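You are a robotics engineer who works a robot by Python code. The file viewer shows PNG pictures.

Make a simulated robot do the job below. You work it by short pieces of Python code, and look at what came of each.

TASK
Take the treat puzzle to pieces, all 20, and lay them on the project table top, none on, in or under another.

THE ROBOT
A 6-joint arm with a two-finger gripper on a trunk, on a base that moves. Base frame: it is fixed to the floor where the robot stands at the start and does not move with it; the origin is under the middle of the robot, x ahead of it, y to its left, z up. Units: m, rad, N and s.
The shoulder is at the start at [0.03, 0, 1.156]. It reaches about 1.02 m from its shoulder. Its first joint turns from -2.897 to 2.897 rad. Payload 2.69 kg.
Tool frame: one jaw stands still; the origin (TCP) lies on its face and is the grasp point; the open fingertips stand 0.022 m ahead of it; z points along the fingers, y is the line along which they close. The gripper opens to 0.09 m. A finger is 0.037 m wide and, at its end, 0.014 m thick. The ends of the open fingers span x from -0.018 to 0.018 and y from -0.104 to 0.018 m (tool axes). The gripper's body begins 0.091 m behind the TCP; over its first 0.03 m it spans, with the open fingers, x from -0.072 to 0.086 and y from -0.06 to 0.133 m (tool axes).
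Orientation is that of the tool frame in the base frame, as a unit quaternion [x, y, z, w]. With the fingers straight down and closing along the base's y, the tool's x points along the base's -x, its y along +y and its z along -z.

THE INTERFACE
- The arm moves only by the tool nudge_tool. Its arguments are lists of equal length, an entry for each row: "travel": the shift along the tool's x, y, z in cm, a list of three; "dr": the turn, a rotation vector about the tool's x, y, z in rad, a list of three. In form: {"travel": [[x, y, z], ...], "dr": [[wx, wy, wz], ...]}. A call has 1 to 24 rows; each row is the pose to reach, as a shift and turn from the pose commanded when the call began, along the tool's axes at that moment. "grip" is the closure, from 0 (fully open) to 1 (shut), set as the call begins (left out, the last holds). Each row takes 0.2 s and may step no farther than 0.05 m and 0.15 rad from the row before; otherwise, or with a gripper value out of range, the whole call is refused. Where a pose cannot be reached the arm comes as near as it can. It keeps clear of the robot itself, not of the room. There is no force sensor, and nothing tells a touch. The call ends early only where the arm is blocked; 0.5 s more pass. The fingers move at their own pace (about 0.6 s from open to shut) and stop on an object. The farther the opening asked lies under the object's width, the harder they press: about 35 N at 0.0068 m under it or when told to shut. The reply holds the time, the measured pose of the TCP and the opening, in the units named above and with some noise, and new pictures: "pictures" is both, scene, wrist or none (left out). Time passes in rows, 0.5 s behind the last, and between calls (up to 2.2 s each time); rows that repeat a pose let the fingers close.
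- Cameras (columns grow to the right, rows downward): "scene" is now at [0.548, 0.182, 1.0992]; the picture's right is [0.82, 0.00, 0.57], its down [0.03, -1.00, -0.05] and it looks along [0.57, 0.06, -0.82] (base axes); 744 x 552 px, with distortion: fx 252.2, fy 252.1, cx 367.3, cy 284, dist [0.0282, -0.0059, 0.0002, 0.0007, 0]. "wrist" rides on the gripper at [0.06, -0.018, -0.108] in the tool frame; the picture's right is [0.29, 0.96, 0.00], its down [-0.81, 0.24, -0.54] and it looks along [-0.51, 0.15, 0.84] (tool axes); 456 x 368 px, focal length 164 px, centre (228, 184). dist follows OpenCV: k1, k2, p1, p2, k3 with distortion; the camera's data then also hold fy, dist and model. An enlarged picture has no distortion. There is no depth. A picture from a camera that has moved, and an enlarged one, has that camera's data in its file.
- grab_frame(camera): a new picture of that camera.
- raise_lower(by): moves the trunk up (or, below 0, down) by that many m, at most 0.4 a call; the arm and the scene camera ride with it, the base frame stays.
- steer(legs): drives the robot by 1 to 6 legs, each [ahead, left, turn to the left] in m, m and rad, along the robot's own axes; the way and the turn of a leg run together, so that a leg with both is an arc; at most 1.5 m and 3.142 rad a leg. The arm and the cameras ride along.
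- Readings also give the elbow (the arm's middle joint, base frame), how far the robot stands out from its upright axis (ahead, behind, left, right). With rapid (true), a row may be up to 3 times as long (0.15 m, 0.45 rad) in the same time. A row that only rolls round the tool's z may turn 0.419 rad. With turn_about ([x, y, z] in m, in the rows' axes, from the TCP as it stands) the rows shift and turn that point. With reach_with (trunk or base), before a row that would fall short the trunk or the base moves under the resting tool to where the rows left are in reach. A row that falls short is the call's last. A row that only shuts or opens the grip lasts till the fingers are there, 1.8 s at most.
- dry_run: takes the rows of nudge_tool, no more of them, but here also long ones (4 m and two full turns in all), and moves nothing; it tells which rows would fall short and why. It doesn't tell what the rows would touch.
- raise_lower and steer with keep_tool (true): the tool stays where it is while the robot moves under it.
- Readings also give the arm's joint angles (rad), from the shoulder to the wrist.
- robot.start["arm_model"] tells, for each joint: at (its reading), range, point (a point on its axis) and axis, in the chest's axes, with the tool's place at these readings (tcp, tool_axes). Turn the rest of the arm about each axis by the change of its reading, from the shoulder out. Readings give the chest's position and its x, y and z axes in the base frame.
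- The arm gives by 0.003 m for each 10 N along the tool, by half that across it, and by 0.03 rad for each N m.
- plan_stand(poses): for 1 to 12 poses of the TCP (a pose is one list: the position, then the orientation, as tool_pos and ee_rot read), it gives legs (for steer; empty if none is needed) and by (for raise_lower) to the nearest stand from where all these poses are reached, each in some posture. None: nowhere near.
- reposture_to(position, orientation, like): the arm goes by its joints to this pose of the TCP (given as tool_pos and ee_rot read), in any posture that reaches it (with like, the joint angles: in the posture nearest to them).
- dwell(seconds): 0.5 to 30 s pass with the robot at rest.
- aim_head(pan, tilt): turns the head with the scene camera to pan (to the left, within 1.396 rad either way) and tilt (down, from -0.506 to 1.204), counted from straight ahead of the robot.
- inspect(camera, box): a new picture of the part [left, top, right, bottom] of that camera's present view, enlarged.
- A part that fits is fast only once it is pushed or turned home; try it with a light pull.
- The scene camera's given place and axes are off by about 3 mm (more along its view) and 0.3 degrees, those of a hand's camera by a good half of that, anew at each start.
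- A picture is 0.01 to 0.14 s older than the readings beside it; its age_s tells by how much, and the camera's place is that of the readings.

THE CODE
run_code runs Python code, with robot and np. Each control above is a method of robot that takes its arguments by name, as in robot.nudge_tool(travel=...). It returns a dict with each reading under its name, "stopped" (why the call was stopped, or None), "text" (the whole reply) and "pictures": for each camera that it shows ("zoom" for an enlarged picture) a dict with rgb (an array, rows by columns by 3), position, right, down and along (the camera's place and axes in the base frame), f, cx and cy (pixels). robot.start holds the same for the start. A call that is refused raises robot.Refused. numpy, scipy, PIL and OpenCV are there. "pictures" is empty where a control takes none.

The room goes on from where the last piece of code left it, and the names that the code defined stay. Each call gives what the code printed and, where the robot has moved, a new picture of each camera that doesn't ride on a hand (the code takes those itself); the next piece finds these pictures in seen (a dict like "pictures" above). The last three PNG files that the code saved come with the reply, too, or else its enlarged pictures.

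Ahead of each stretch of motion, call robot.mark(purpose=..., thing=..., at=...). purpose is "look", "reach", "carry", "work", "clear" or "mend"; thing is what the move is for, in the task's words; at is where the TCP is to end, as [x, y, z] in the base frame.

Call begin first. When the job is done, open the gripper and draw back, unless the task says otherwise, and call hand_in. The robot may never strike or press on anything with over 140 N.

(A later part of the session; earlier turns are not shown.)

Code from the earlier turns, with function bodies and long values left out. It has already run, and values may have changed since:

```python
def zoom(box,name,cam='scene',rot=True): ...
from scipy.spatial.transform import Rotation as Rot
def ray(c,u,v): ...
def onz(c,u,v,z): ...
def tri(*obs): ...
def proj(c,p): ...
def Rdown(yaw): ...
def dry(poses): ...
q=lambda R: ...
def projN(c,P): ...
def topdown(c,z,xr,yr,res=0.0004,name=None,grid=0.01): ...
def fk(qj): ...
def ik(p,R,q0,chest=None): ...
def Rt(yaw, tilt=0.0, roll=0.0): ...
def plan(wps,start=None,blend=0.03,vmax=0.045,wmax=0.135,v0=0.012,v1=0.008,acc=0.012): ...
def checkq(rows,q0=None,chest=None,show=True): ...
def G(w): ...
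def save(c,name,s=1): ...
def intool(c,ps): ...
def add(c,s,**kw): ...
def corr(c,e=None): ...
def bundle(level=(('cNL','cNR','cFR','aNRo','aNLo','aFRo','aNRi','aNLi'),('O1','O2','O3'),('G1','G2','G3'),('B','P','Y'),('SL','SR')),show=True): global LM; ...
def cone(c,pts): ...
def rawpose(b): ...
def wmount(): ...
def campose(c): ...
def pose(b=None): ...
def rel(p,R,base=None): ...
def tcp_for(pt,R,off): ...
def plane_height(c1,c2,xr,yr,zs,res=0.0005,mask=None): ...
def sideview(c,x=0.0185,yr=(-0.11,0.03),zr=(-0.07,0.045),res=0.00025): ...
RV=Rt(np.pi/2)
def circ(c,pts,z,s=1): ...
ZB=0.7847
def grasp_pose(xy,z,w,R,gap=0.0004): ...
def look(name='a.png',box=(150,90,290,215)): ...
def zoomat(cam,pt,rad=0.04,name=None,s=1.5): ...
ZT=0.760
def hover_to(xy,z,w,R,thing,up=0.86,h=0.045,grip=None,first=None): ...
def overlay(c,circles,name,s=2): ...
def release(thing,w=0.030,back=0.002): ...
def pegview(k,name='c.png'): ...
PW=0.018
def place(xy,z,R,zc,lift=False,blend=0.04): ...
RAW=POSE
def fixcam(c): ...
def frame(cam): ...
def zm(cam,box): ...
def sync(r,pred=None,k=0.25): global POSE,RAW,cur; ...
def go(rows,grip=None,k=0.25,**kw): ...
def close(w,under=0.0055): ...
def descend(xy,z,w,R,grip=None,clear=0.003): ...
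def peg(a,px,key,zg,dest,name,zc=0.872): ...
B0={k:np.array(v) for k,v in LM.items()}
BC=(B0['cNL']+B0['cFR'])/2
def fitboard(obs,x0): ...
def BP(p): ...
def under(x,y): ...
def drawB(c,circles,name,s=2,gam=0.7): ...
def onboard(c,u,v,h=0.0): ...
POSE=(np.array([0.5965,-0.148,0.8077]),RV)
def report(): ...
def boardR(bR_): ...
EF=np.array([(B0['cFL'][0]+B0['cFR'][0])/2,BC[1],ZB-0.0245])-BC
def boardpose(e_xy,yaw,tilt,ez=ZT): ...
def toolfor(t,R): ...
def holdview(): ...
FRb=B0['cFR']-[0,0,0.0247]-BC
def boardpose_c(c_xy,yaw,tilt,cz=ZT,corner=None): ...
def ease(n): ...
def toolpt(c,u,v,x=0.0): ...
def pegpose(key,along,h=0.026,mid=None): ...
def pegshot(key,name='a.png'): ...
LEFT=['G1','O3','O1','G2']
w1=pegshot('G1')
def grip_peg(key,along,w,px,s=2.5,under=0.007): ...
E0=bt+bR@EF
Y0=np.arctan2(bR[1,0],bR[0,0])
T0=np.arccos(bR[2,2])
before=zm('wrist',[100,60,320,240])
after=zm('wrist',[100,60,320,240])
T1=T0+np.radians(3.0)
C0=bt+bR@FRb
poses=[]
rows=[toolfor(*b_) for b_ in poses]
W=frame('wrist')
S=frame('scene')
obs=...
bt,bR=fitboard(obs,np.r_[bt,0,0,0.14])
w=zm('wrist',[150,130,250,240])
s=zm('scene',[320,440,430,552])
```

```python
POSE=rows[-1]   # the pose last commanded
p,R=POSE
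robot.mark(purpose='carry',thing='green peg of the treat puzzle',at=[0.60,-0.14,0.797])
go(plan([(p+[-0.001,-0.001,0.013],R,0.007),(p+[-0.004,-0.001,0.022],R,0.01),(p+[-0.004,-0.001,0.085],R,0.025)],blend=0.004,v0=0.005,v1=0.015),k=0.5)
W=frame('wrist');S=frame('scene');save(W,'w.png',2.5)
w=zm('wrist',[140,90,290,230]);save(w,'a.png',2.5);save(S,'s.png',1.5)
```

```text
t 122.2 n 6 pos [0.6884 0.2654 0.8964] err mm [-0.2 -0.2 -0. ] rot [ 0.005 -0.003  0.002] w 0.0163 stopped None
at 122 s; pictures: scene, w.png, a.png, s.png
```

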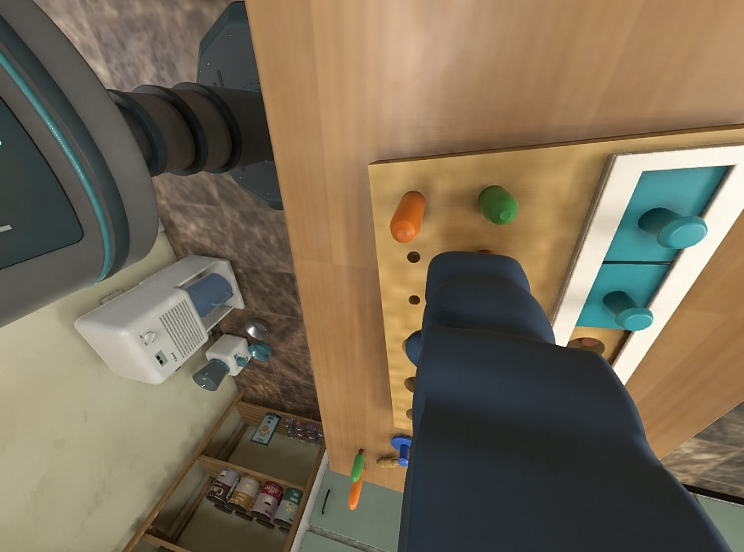

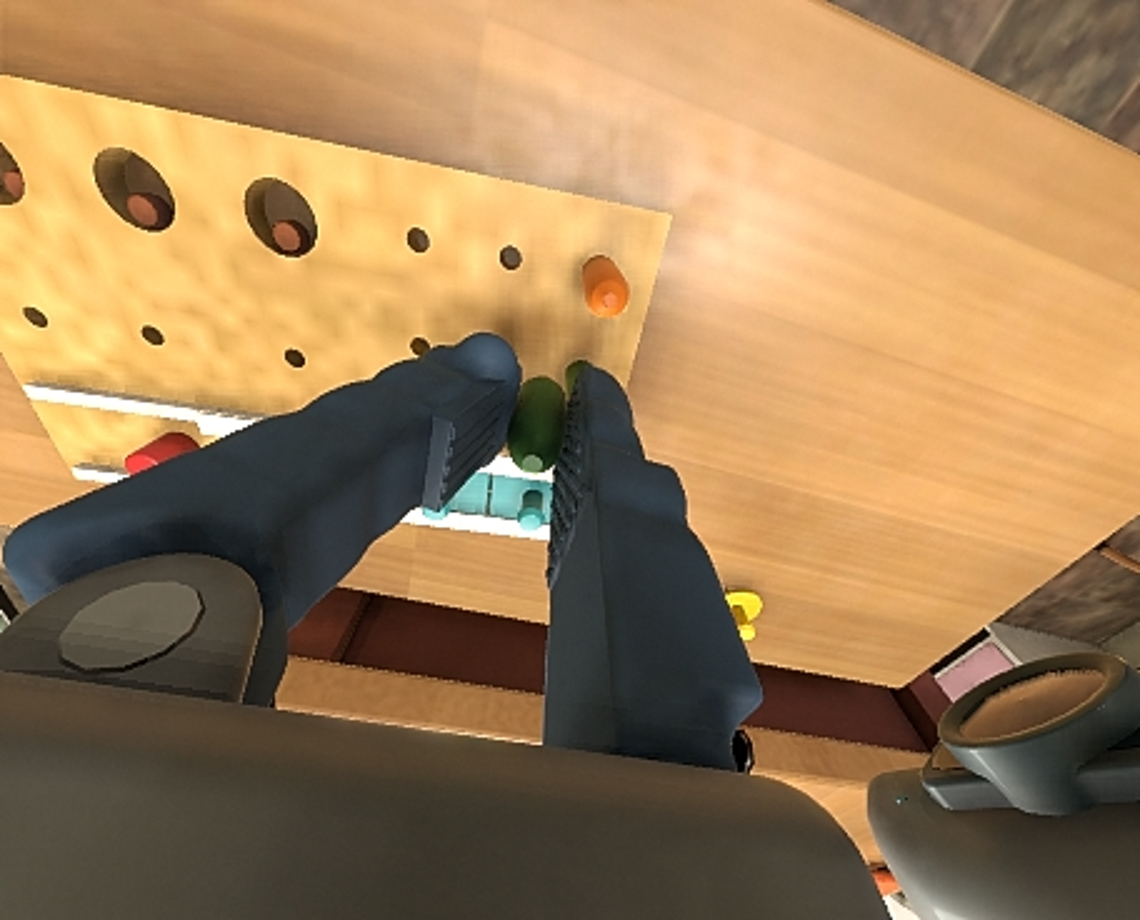

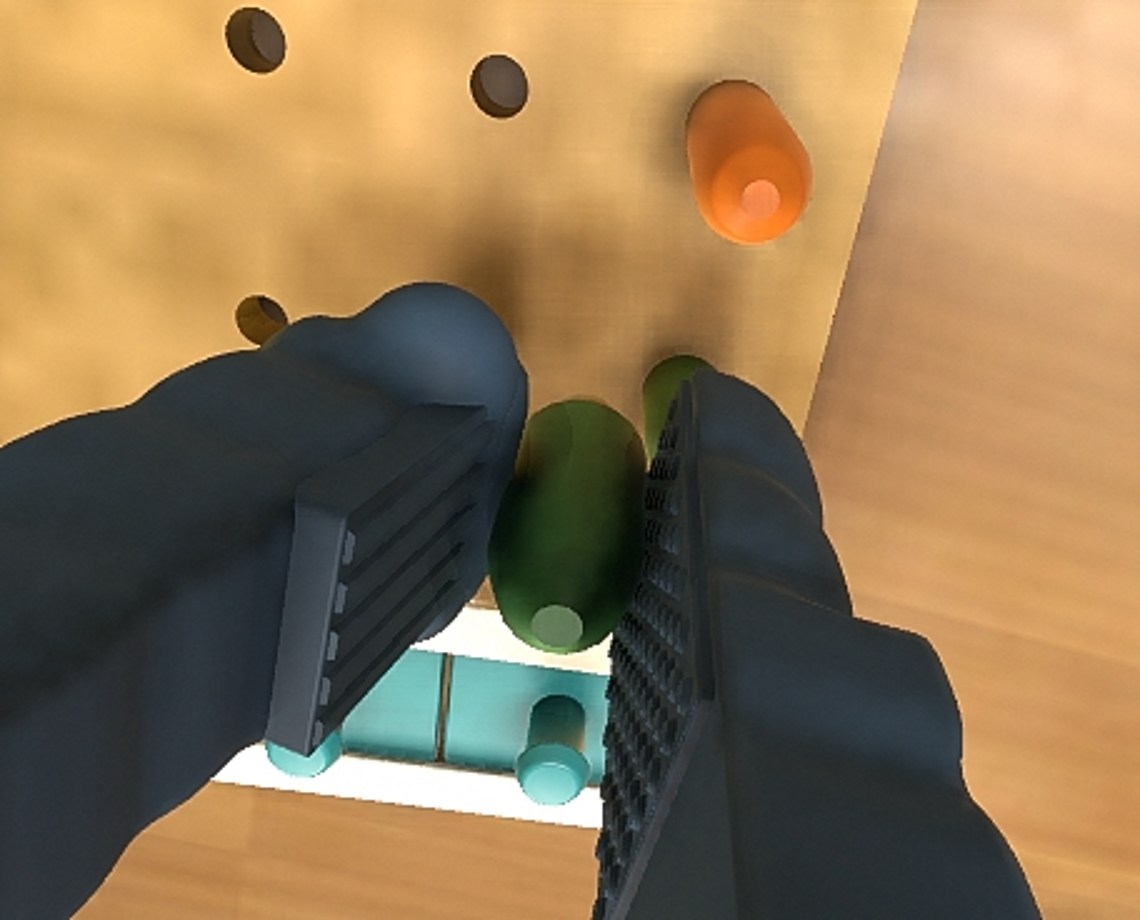

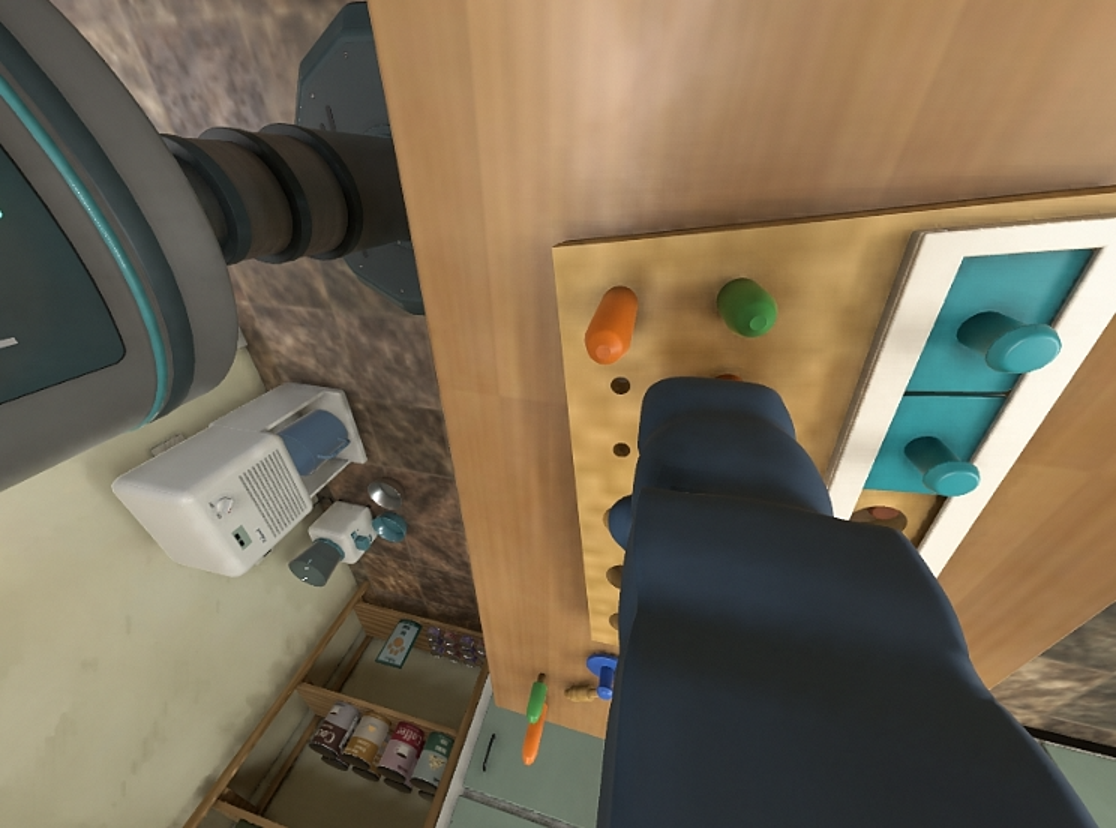

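```python
obs=[(W,2.5,'cNL',(672,214)),(w,2.5,'hG1',(499,86)),(w,2.5,'hO2',(256,39)),(W,2.5,'wY',(281,217)),(W,2.5,'wP',(134,190)),(W,2.5,'hA2',(294,357)),(W,2.5,'hA1',(153,335)),(W,2.5,'hole',(36,317)),(W,2.5,'cFR',(76,479)),(w,2.5,'SL',(552,780))]
bt,bR=fitboard(obs[:-2],np.r_[bt,0,0,0.14]);report()
obs2=obs[:-2]+[(S,1.5,'cNL',(553,246)),(S,1.5,'hG1',(620,385)),(S,1.5,'hO2',(621,450)),(S,1.5,'rNL',(921,233)),(S,1.5,'cNR',(592,641))]
bt,bR=fitboard(obs2,np.r_[bt,0,0,0.14]);report()
print('O1',onboard(w,761/2.5,199/2.5,0.06)-B0['O1'],'G2',onboard(S,757/1.5,324/1.5,0.038)-B0['G2'],'SL',onboard(w,552/2.5,780/2.5,0.031),'SR',onboard(S,958/1.5,483/1.5,0.031))
print('held peg top',toolpt(w,557/2.5,626/2.5))
print('lid',onz(corr(S),606/1.5,693/1.5,0.793))
```

```text
res [[0.1, 0.2], [0.3, -0.1], [-0.6, -0.1], [0.5, 0.5], [0.2, 0.1], [0.6, 0.3], [0.2, 0.0], [-0.4, -0.4]]
[0.7472 0.1393 0.784 ] n [0.0182 0.0066 0.9998] tilt deg 1.111622345361032 yaw 6.8751632024036455
cNL [0.6216 0.2947 0.7852] bottom [0.6212 0.2945 0.7607]
cNR [ 0.6645 -0.0428  0.7867] bottom [ 0.664  -0.0429  0.7622]
cFL [0.83   0.3214 0.7813] bottom [0.8295 0.3212 0.7568]
cFR [ 0.8728 -0.0161  0.7828] bottom [ 0.8724 -0.0163  0.7583]
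res [[0.5, 0.3], [2.7, 0.0], [2.3, 0.1], [1.7, 0.6], [1.4, 0.2], [0.9, 0.6], [0.1, 0.4], [-0.9, 0.1], [0.0, 4.6], [-0.0, 2.0], [-0.0, 1.3], [-0.8, 5.8], [-0.2, 0.8]]
[0.7471 0.1403 0.7849] n [-0.0057  0.0087  0.9999] tilt deg 0.594730560402234 yaw 6.867103918598898
cNL [0.6216 0.2957 0.7829] bottom [0.6217 0.2955 0.7584]
cNR [ 0.6643 -0.0418  0.786 ] bottom [ 0.6644 -0.042   0.7615]
cFL [0.83   0.3223 0.7839] bottom [0.8301 0.3221 0.7594]
cFR [ 0.8727 -0.0152  0.787 ] bottom [ 0.8728 -0.0154  0.7625]
O1 [ 0.0005 -0.0013  0.    ] G2 [ 0.0026  0.0023 -0.0001] SL [0.8443 0.3457 0.8156] SR [0.8472 0.2908 0.8156]
held peg top [ 0.     -0.0102 -0.0182]
lid [ 0.6854 -0.1182  0.793 ]
at 122 s; pictures: none, as the robot has not moved
```

```python
def flatten():
    global bt,bR
    bR=Rot.from_euler('z',np.arctan2(bR[1,0],bR[0,0])).as_matrix();bt=np.r_[bt[:2],BC[2]]
flatten();LEFT.remove('G1')
robot.mark(purpose='carry',thing='green peg of the treat puzzle',at=[0.60,-0.147,0.796])
place((0.60,-0.147),0.7960,RV,0.885)
a=look('b.png',(150,90,290,240))
assert abs(RAW[0][2]-0.796)<0.004
release('green peg of the treat puzzle',w=0.030,back=0.0035)
b=look('c.png',(150,90,290,240))
```

```text
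t 126.0 n 17 pos [ 0.5989 -0.1469  0.7966] err mm [-1.1  0.1  0.6] rot [-0.    -0.001 -0.001] w 0.0163 stopped None
t 127.1 n 2 pos [ 0.5949 -0.1474  0.797 ] err mm [-1.3 -0.4  0.8] rot [-0.     0.002  0.   ] w 0.0304 stopped None
at 127 s; pictures: scene, b.png, c.png
```

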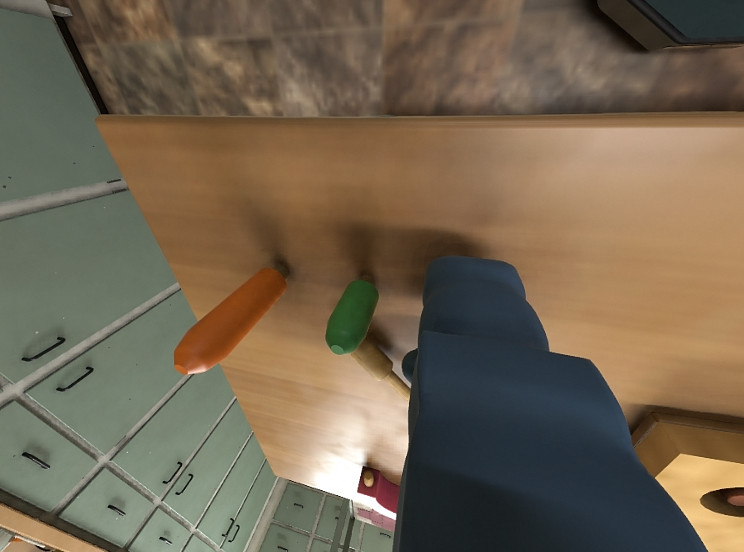

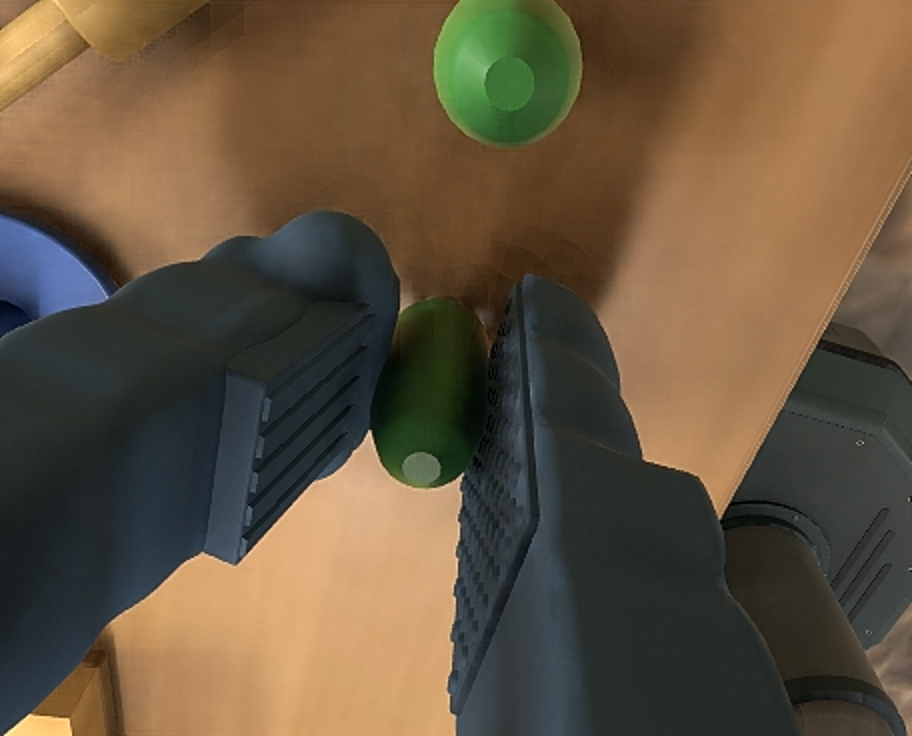

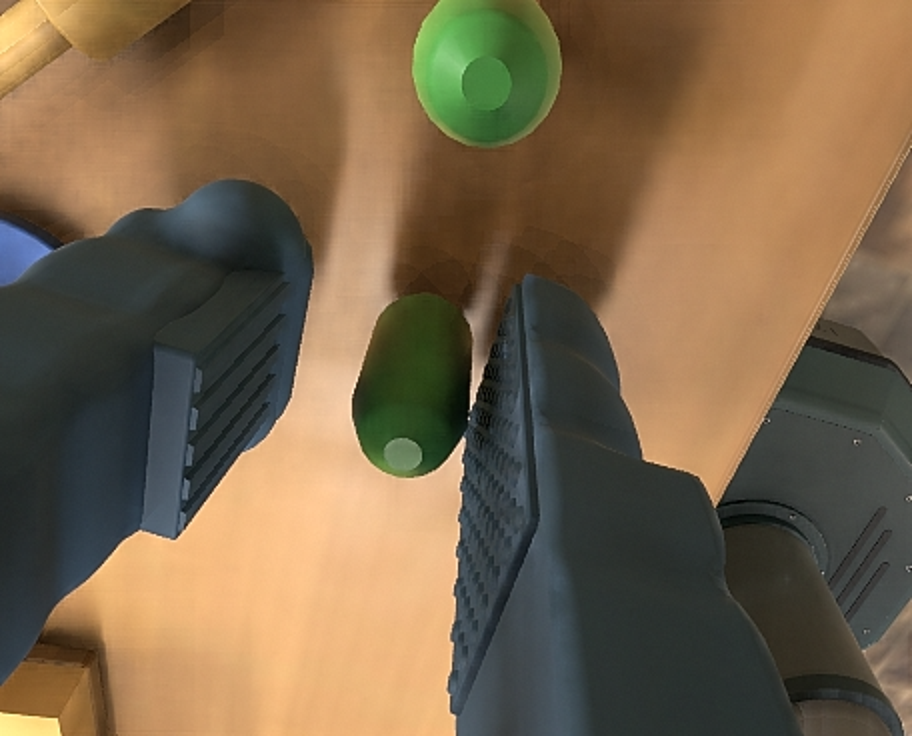

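```python
import inspect
a=frame('wrist');b=frame('scene');save(a,'a.png',2);save(b,'b.png',1.5)
```

```text
at 127 s; pictures: a.png, b.png
```

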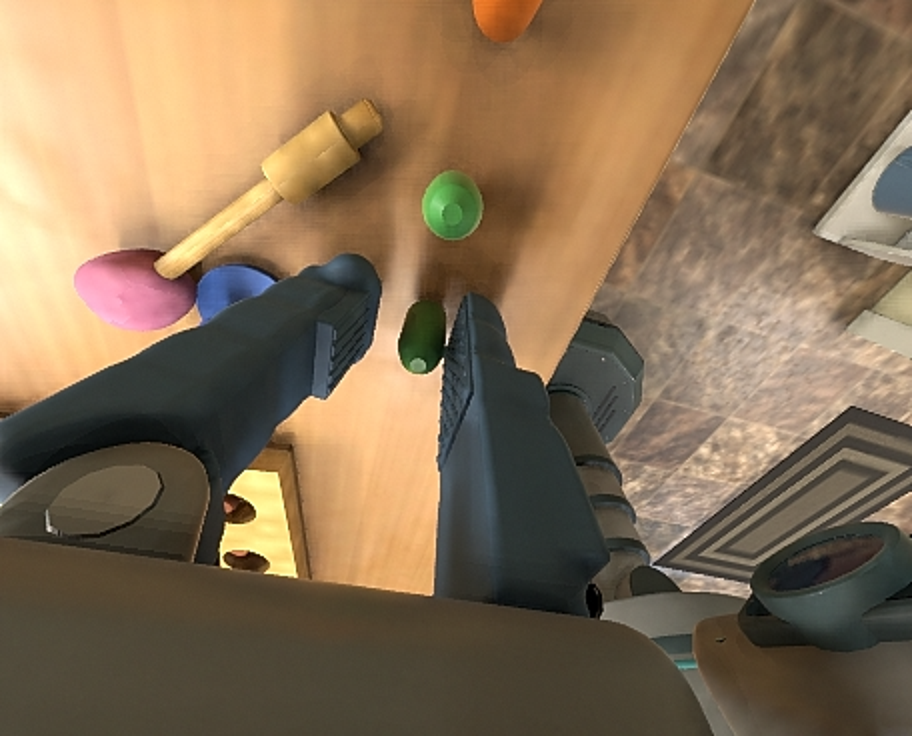

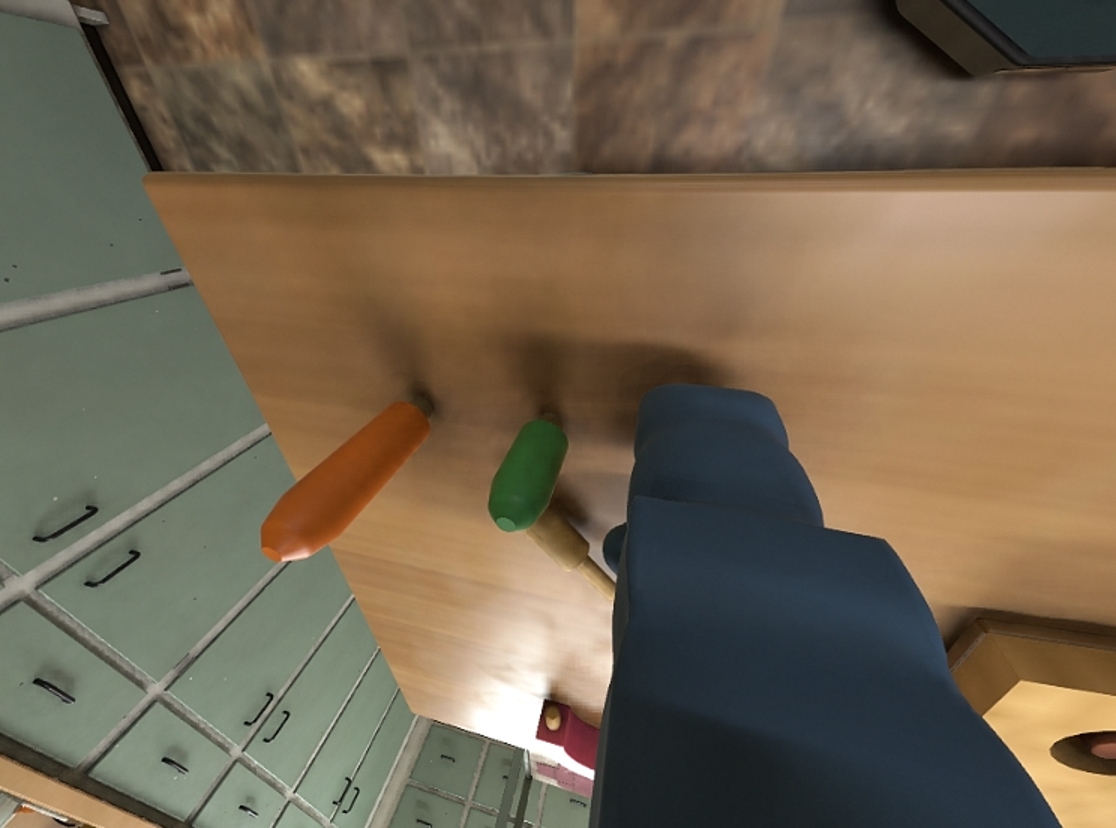

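```python
tg,R=pegpose('O1',0);p,R0=POSE
hov=tg+R[:,1]*0.004+[0,0,0.050]
rows=plan([(np.r_[p[:2],0.895],R0),(np.r_[hov[:2],0.895],R),(hov,R)],blend=[0.035,0.02],v0=0.01,v1=0.008)
checkq(rows);print(tg,hov)
for r_ in rows[:6]: print(r_[0])
robot.mark(purpose='reach',thing='orange peg of the treat puzzle',at=tg.tolist())
go(rows,grip=G(0.030))
w=pegshot('O1')
a=frame('wrist');save(a,'b.png',2)
```

```text
n 16 max step 0.219 
 min [ 0.0019  0.617   0.      1.6292 -0.0084  0.3273 -2.402   0.    ] 
 max [ 0.8372  0.973   0.      2.1338 -0.0035  0.6257 -0.1175  0.    ] 
 end [ 0.002   0.7018  0.      2.1126 -0.0084  0.3273 -0.1175  0.    ]
[0.6545 0.2816 0.8107] [0.654  0.2856 0.8607]
[ 0.5959 -0.1471  0.8117]
[ 0.5959 -0.1471  0.8384]
[ 0.5962 -0.1446  0.8761]
[ 0.6008 -0.1107  0.895 ]
[ 0.6061 -0.0715  0.895 ]
[ 0.6113 -0.0322  0.895 ]
t 130.8 n 16 pos [0.6522 0.2854 0.8616] err mm [-1.8 -0.2  0.9] rot [-0.001 -0.001  0.003] w 0.0304 stopped None
at 131 s; pictures: scene, a.png, b.png
```

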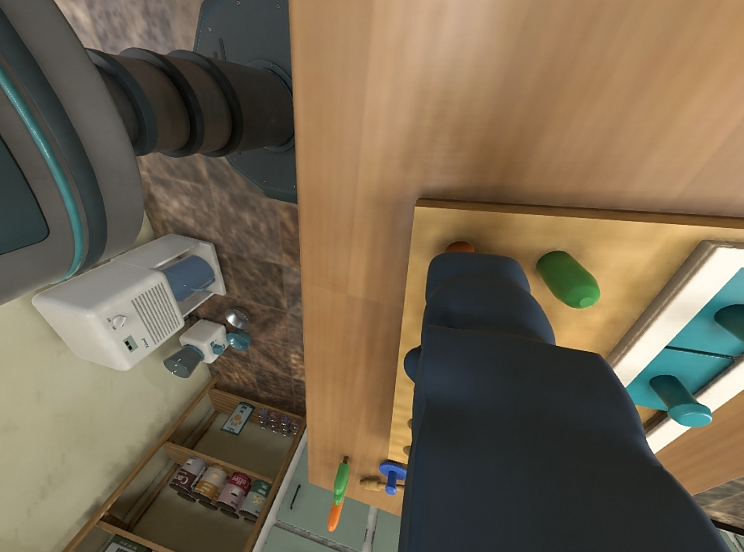

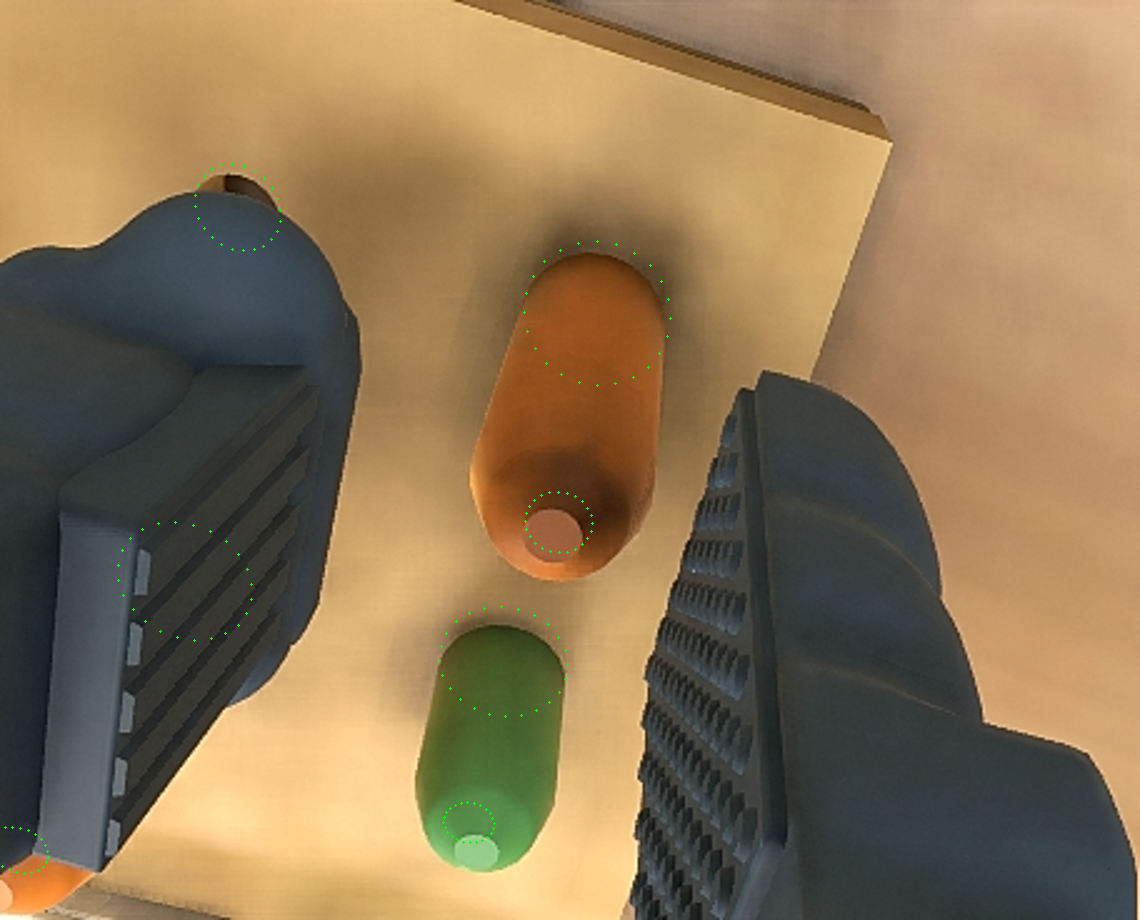

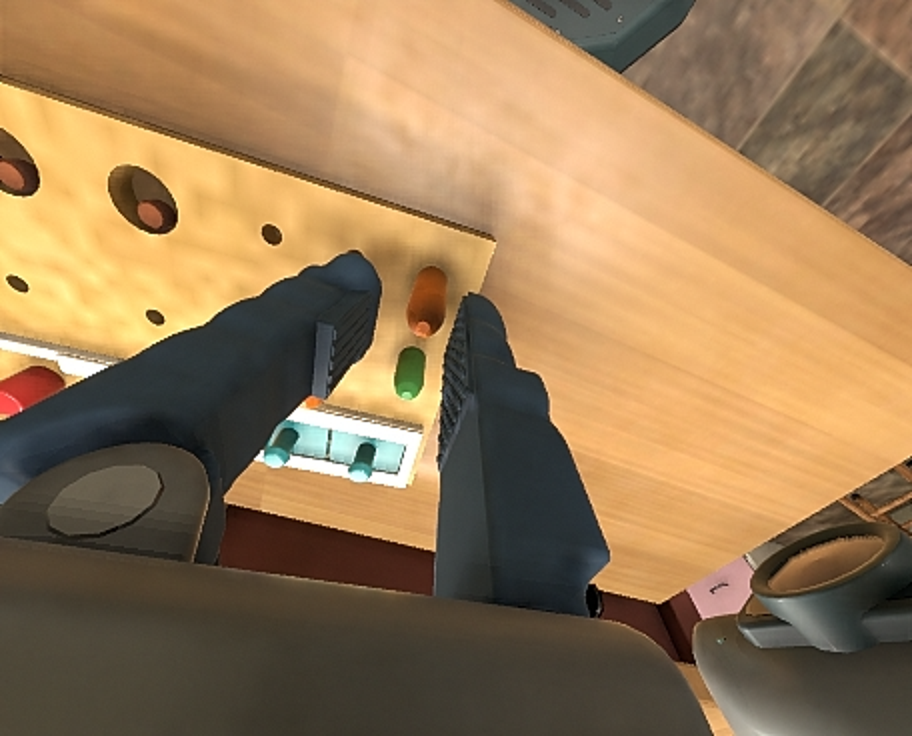

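```python
grip_peg('O1',0,w,(553,535))
def twist(angs,zs,off=0.009):
    p,R=POSE;c=p-R[:,1]*off;rows=[]
    for a_,z_ in zip(angs,zs):
        Q=Rot.from_euler('z',a_).as_matrix();rows.append((c+Q@(p-c)+[0,0,z_],Q@R))
    return rows
w0=frame('wrist')
robot.mark(purpose='work',thing='orange peg of the treat puzzle',at=(POSE[0]+[0,0,0.018]).tolist())
rows=twist([0.03,0.10,0.19,0.29,0.39,0.49,0.59,0.68,0.76,0.80],[0.002,0.004,0.0055,0.007,0.009,0.011,0.013,0.015,0.017,0.018])
go(rows,k=0.1)
w=zoomat('wrist',BP('hO1'),0.06);drawB(w,[(*B0['h'+k],0.005) for k in('G3','O2','G1','O1')]+[(*B0['cNL'],0.001)]+[(*B0[k],0.003) for k in('O3','G2')],'a.png',2.5,0.85)
b=frame('scene');save(b,'b.png',1.5)
```

```text
top offset mm [ 1.4 -0.2 -0.1]
t 132.1 n 4 pos [0.6576 0.2821 0.8121] err mm [2.1 0.4 1.4] rot [ 0.002 -0.001  0.002] w 0.0304 stopped None
t 133.7 n 2 pos [0.6559 0.2828 0.8107] err mm [ 0.2  1.1 -0.1] rot [ 0.003  0.001 -0.   ] w 0.0162 stopped None
t 136.7 n 10 pos [0.6489 0.2777 0.8285] err mm [-0.8 -0.6 -0.3] rot [ 0.002 -0.002 -0.002] w 0.0162 stopped None
at 137 s; pictures: scene, a.png, b.png
```

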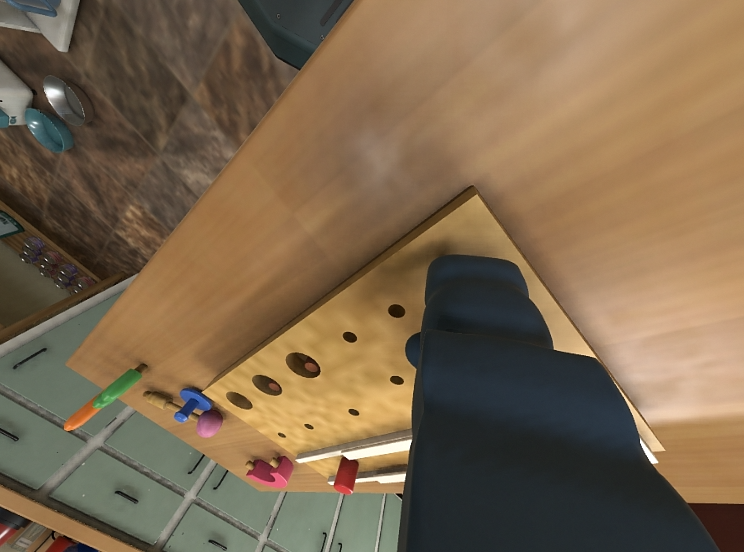

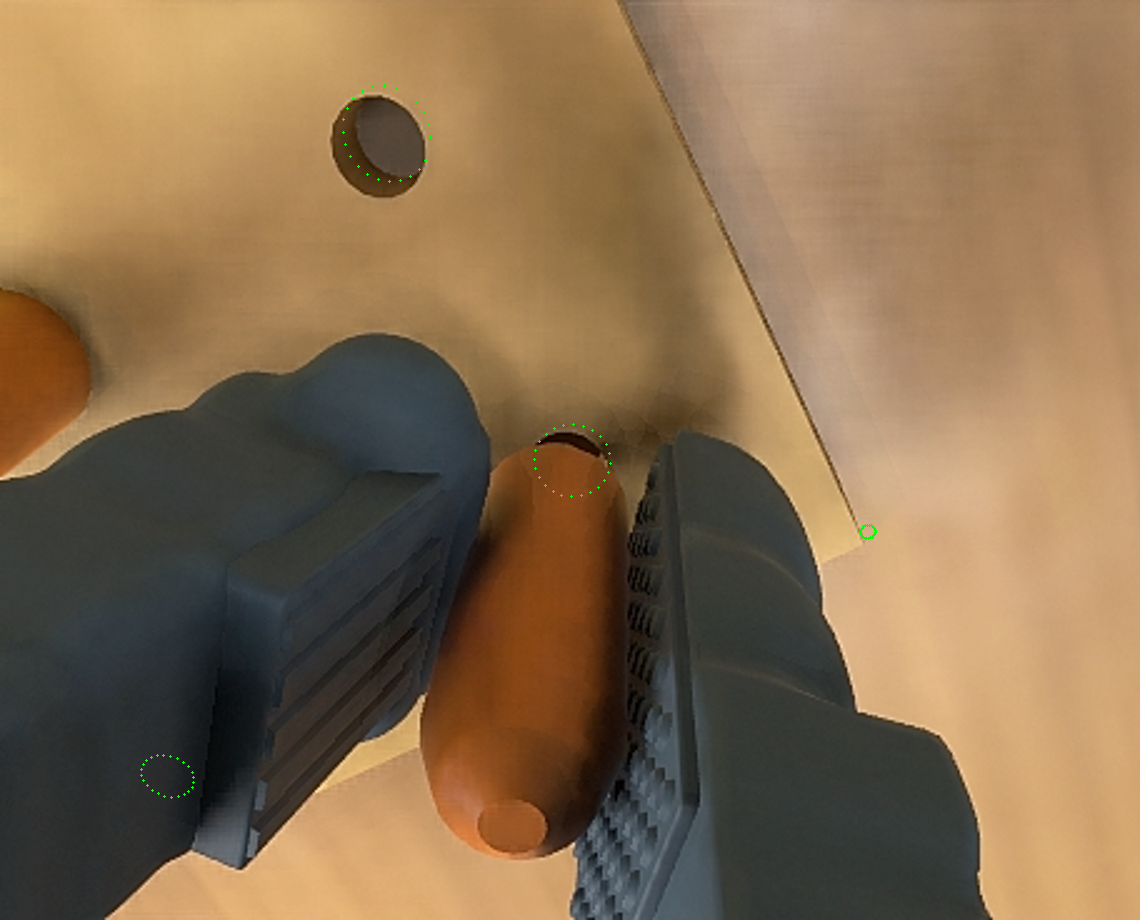

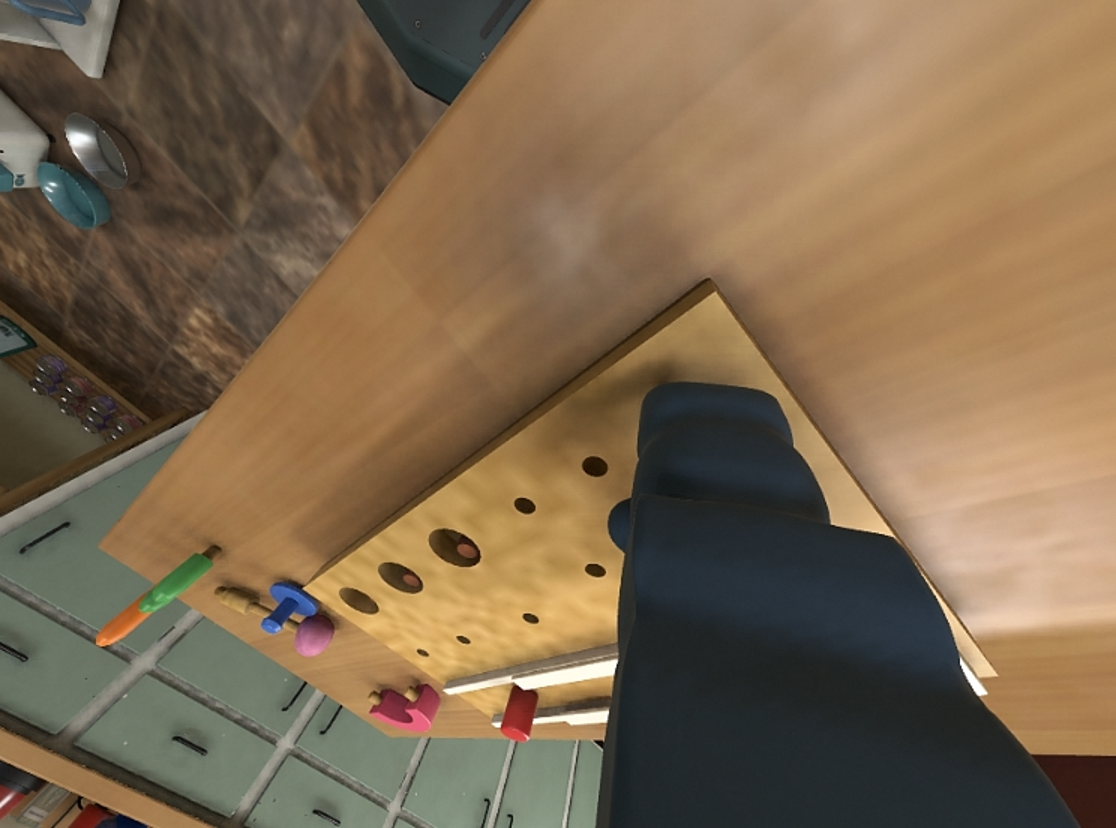

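```python
tp=toolpt(w,513/2.5,826/2.5);print('top in tool',tp)
zb=0.073+tp[2];print('bottom below TCP',zb)
assert 0.035<zb<0.043
LEFT.remove('O1')
p,R0=POSE;xy=(0.600,-0.102);z=ZT+min(zb,0.039)-0.0010
robot.mark(purpose='carry',thing='orange peg of the treat puzzle',at=[*xy,z])
rows=plan([(np.r_[p[:2],0.878],R0),([*xy,0.872],RV),([*xy,z+0.012],RV),([*xy,z],RV,0.007)],blend=[0.025,0.04,0.005],v0=0.01,v1=0.003)
checkq(rows)
go(rows)
look('a.png');b=frame('scene');save(b,'b.png',1.5)
```

```text
top in tool [ 0.     -0.0097 -0.0331]
bottom below TCP 0.03993744313198516
n 15 max step 0.167 
 min [ 0.0248  0.6556  0.      1.7213  0.0002  0.2858 -2.3487  0.    ] 
 max [ 0.7799  0.9648  0.      2.1378  0.0005  0.5383 -0.9487  0.    ] 
 end [ 0.7799  0.9648  0.      1.7213  0.0004  0.4549 -2.3487  0.    ]
t 140.2 n 15 pos [ 0.602  -0.1031  0.7991] err mm [ 2.  -1.1  1.1] rot [-0.002  0.003  0.   ] w 0.0162 stopped None
at 140 s; pictures: scene, a.png, b.png
```

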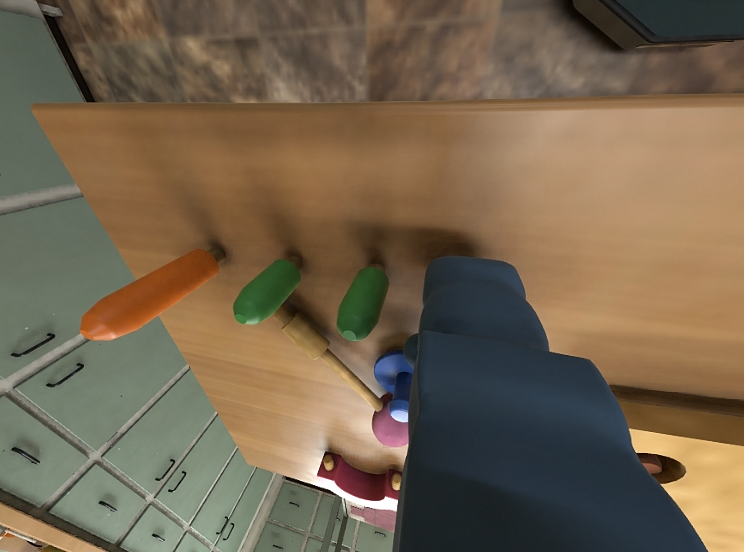

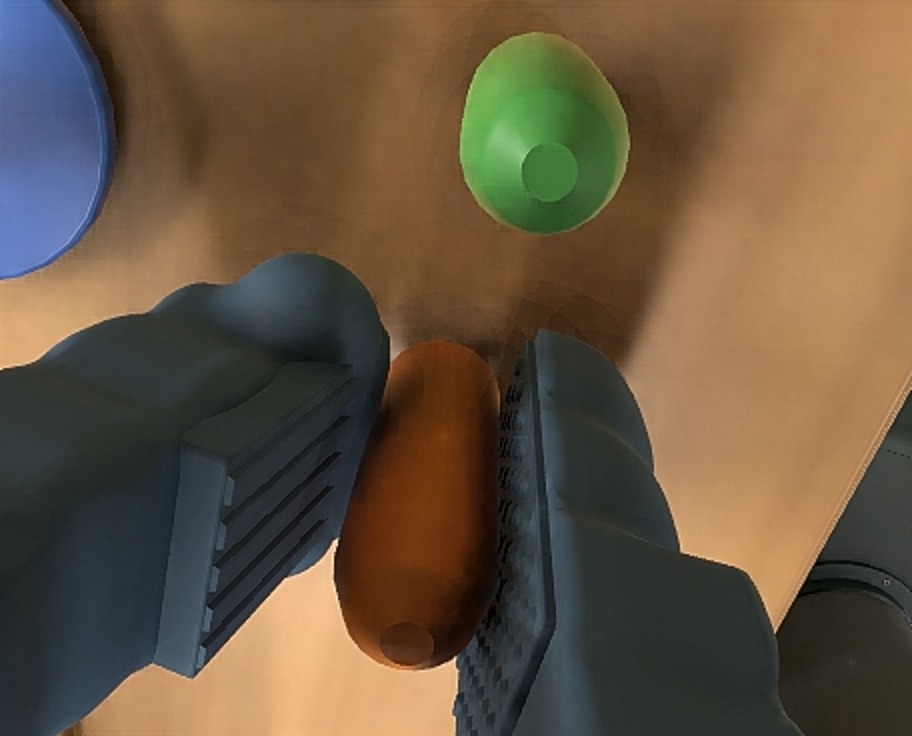

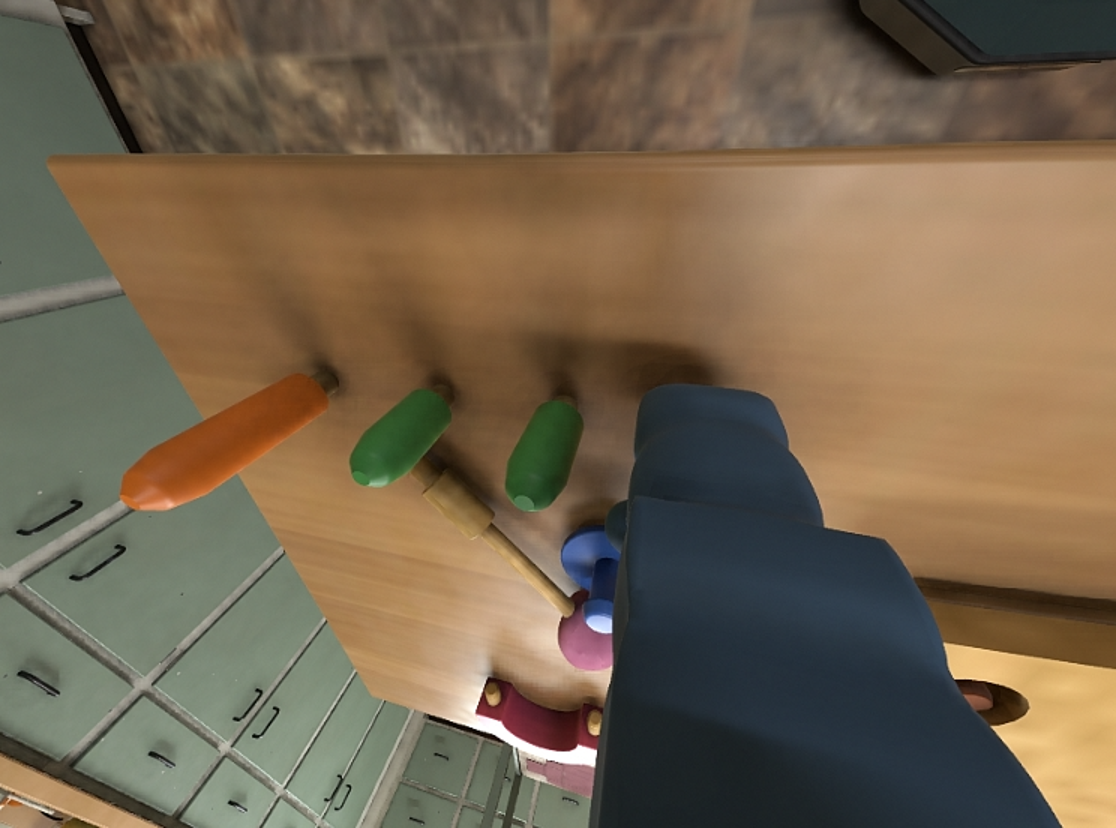

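```python
release('orange peg of the treat puzzle',back=0.0035)
a=look('a.png')
```

```text
t 141.4 n 2 pos [ 0.5965 -0.1033  0.7988] err mm [-0.5 -1.   0.5] rot [0.001 0.003 0.   ] w 0.0304 stopped None
at 141 s; pictures: scene, a.png
```

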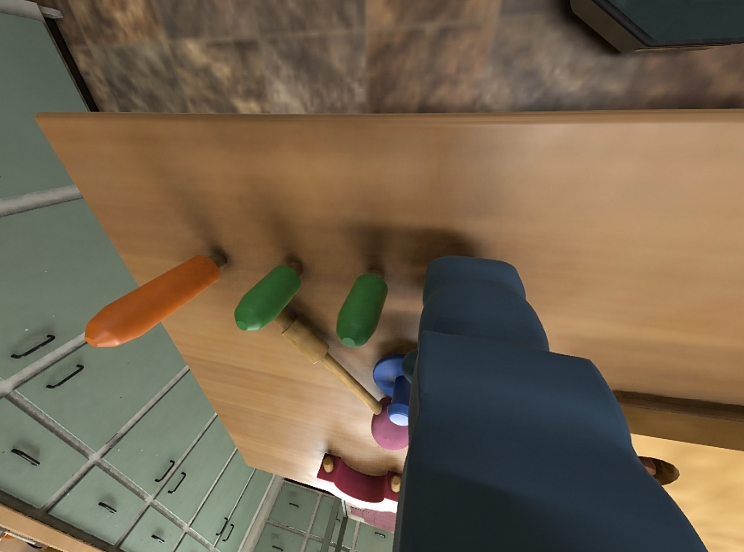

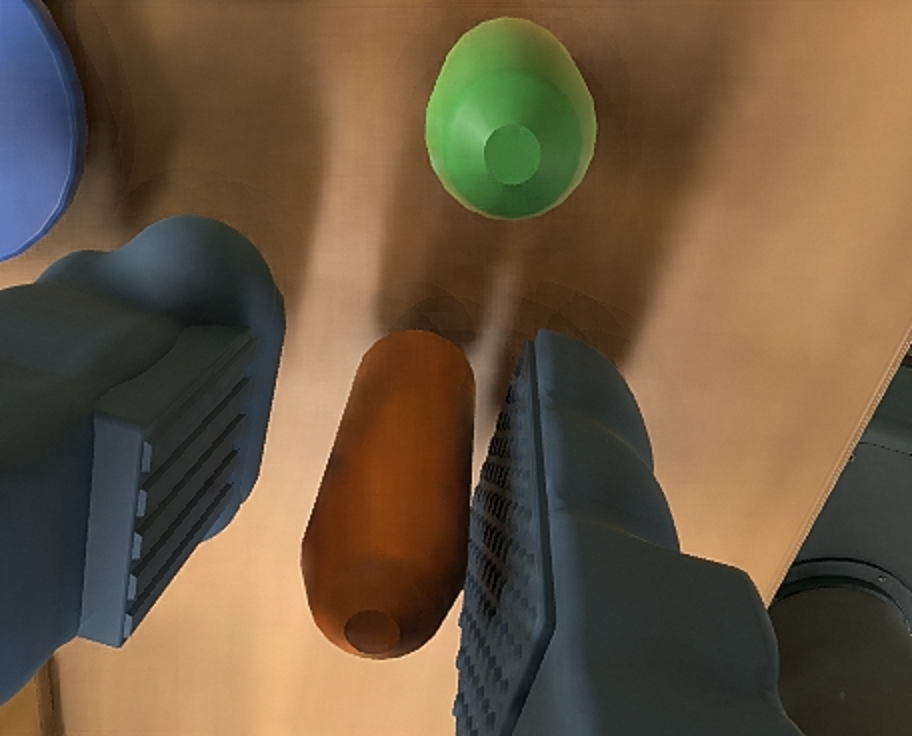

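```python
tg,R=pegpose('O3',0);p,R0=POSE
hov=tg+R[:,1]*0.003+[0,0,0.050]
rows=plan([(np.r_[p[:2],0.903],R0),(np.r_[hov[:2],0.897],R),(hov,R)],blend=[0.035,0.02],v0=0.01,v1=0.008)
checkq(rows);print(tg,hov)
for r_ in rows[:5]: print(r_[0])
robot.mark(purpose='reach',thing='orange peg of the treat puzzle',at=tg.tolist())
go(rows,grip=G(0.030))
w=pegshot('O3')
a=frame('wrist');save(a,'b.png',2)
```

```text
n 16 max step 0.2 
 min [ 0.0769  0.6714  0.      1.749  -0.0064  0.4449 -2.3443  0.    ] 
 max [ 0.7811  0.9251  0.      1.982  -0.0051  0.5813 -0.1952  0.    ] 
 end [ 0.077   0.7724  0.      1.9243 -0.0058  0.4449 -0.1952  0.    ]
[0.7118 0.2441 0.8107] [0.7114 0.2471 0.8607]
[ 0.5969 -0.1025  0.8139]
[ 0.5969 -0.1025  0.8408]
[ 0.5972 -0.1015  0.8791]
[ 0.606  -0.0748  0.9022]
[ 0.6164 -0.0429  0.902 ]
t 145.1 n 16 pos [0.7109 0.2469 0.86  ] err mm [-0.4 -0.2 -0.7] rot [-0.002  0.     0.003] w 0.0304 stopped None
at 145 s; pictures: scene, a.png, b.png
```

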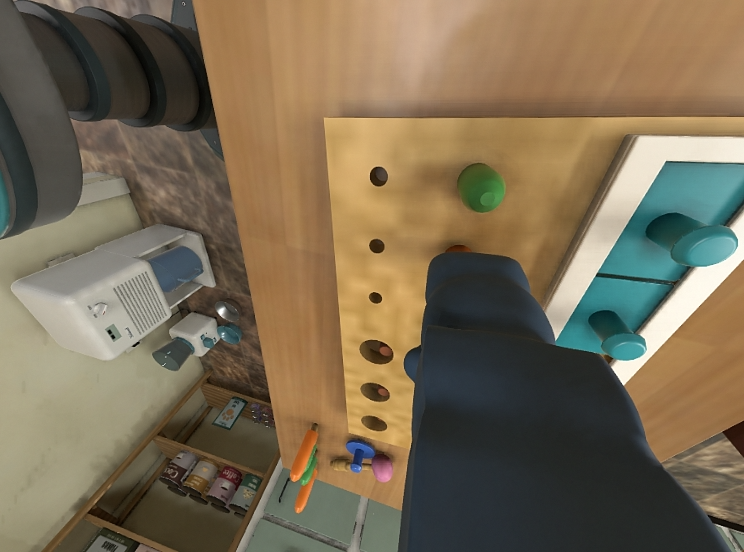

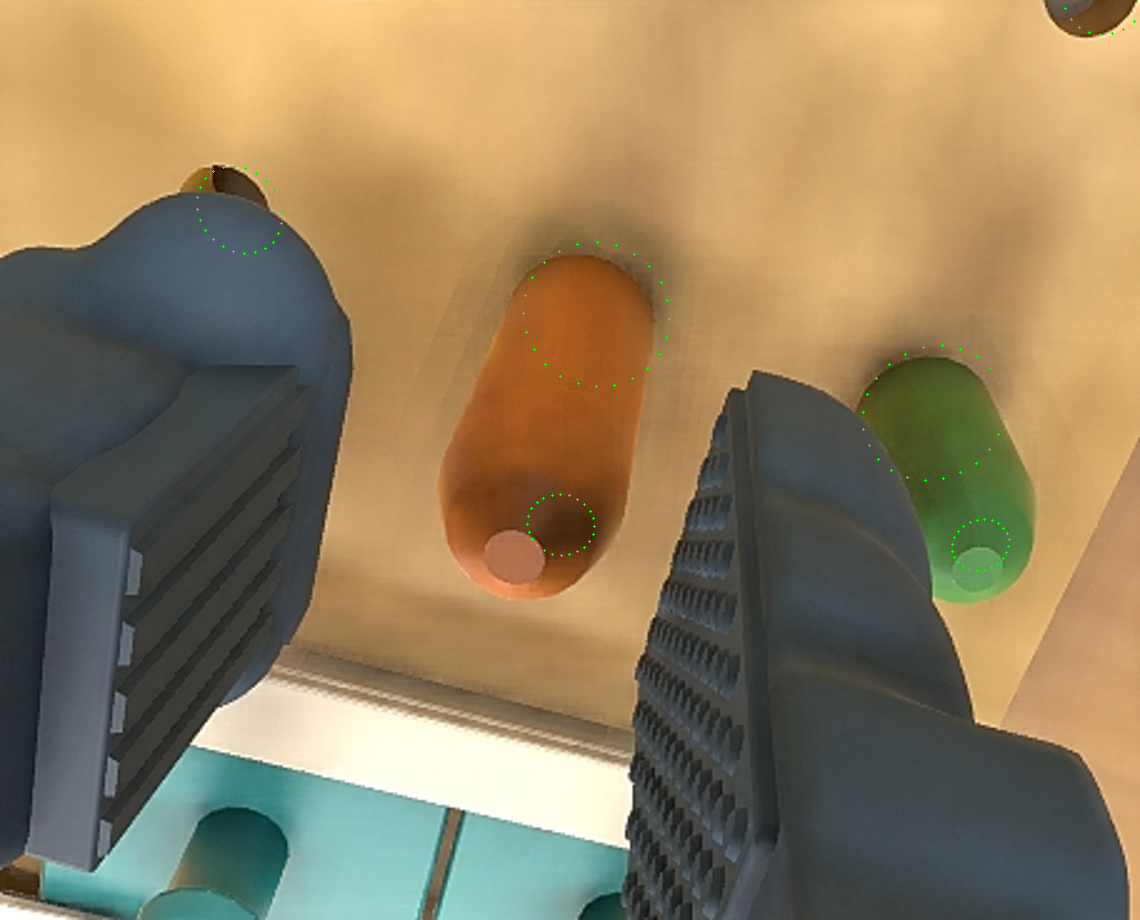

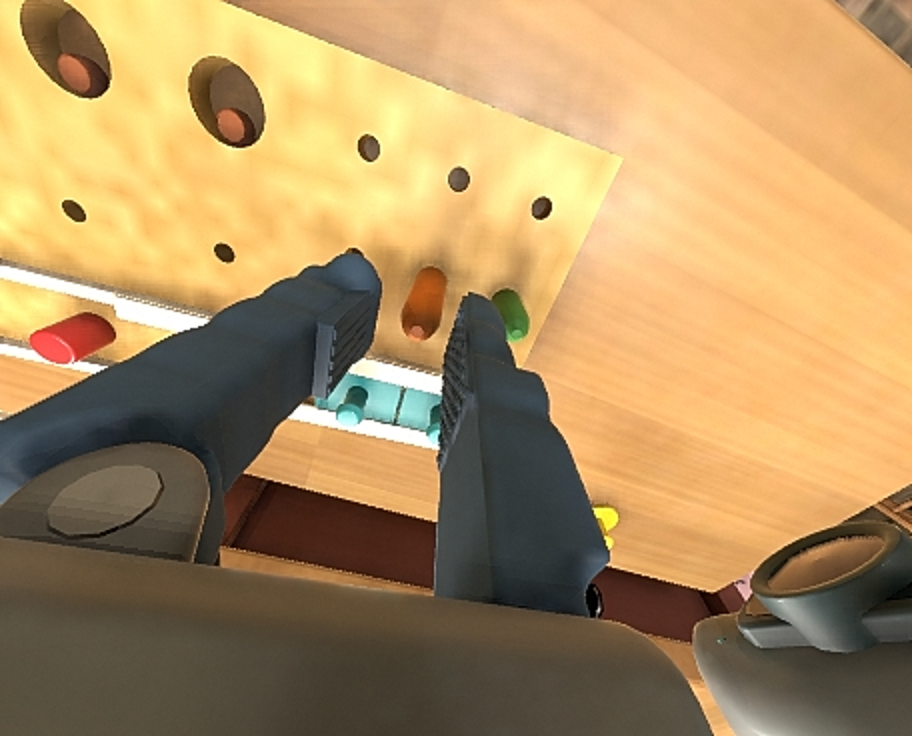

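```python
grip_peg('O3',0,w,(514,557))
robot.mark(purpose='work',thing='orange peg of the treat puzzle',at=(POSE[0]+[0,0,0.018]).tolist())
rows=twist([0.03,0.09,0.17,0.26,0.35,0.44,0.53,0.61,0.67,0.70],[0.002,0.004,0.0055,0.007,0.009,0.011,0.013,0.015,0.017,0.018])
go(rows,k=0.1)
w=zoomat('wrist',BP('hO3'),0.06);drawB(w,[(*B0['h'+k],0.005) for k in('G3','O2','G1','O1','O3')]+[(*B0['cNL'],0.001)]+[(*B0[k],0.003) for k in('G2',)],'a.png',2.5,0.85)
b=frame('scene');save(b,'b.png',1.5)
```

```text
top offset mm [ 4.4 -3.2 -0.1]
t 146.2 n 4 pos [0.7151 0.244  0.811 ] err mm [0.  1.8 0.3] rot [0.002 0.001 0.002] w 0.0304 stopped None
t 147.1 n 2 pos [0.7151 0.2439 0.8106] err mm [ 0.   1.5 -0.1] rot [0.004 0.003 0.   ] w 0.0162 stopped None
t 149.5 n 10 pos [0.7109 0.2398 0.8303] err mm [1.3 0.1 1.6] rot [-0.003 -0.001 -0.002] w 0.0162 stopped None
at 149 s; pictures: scene, a.png, b.png
```

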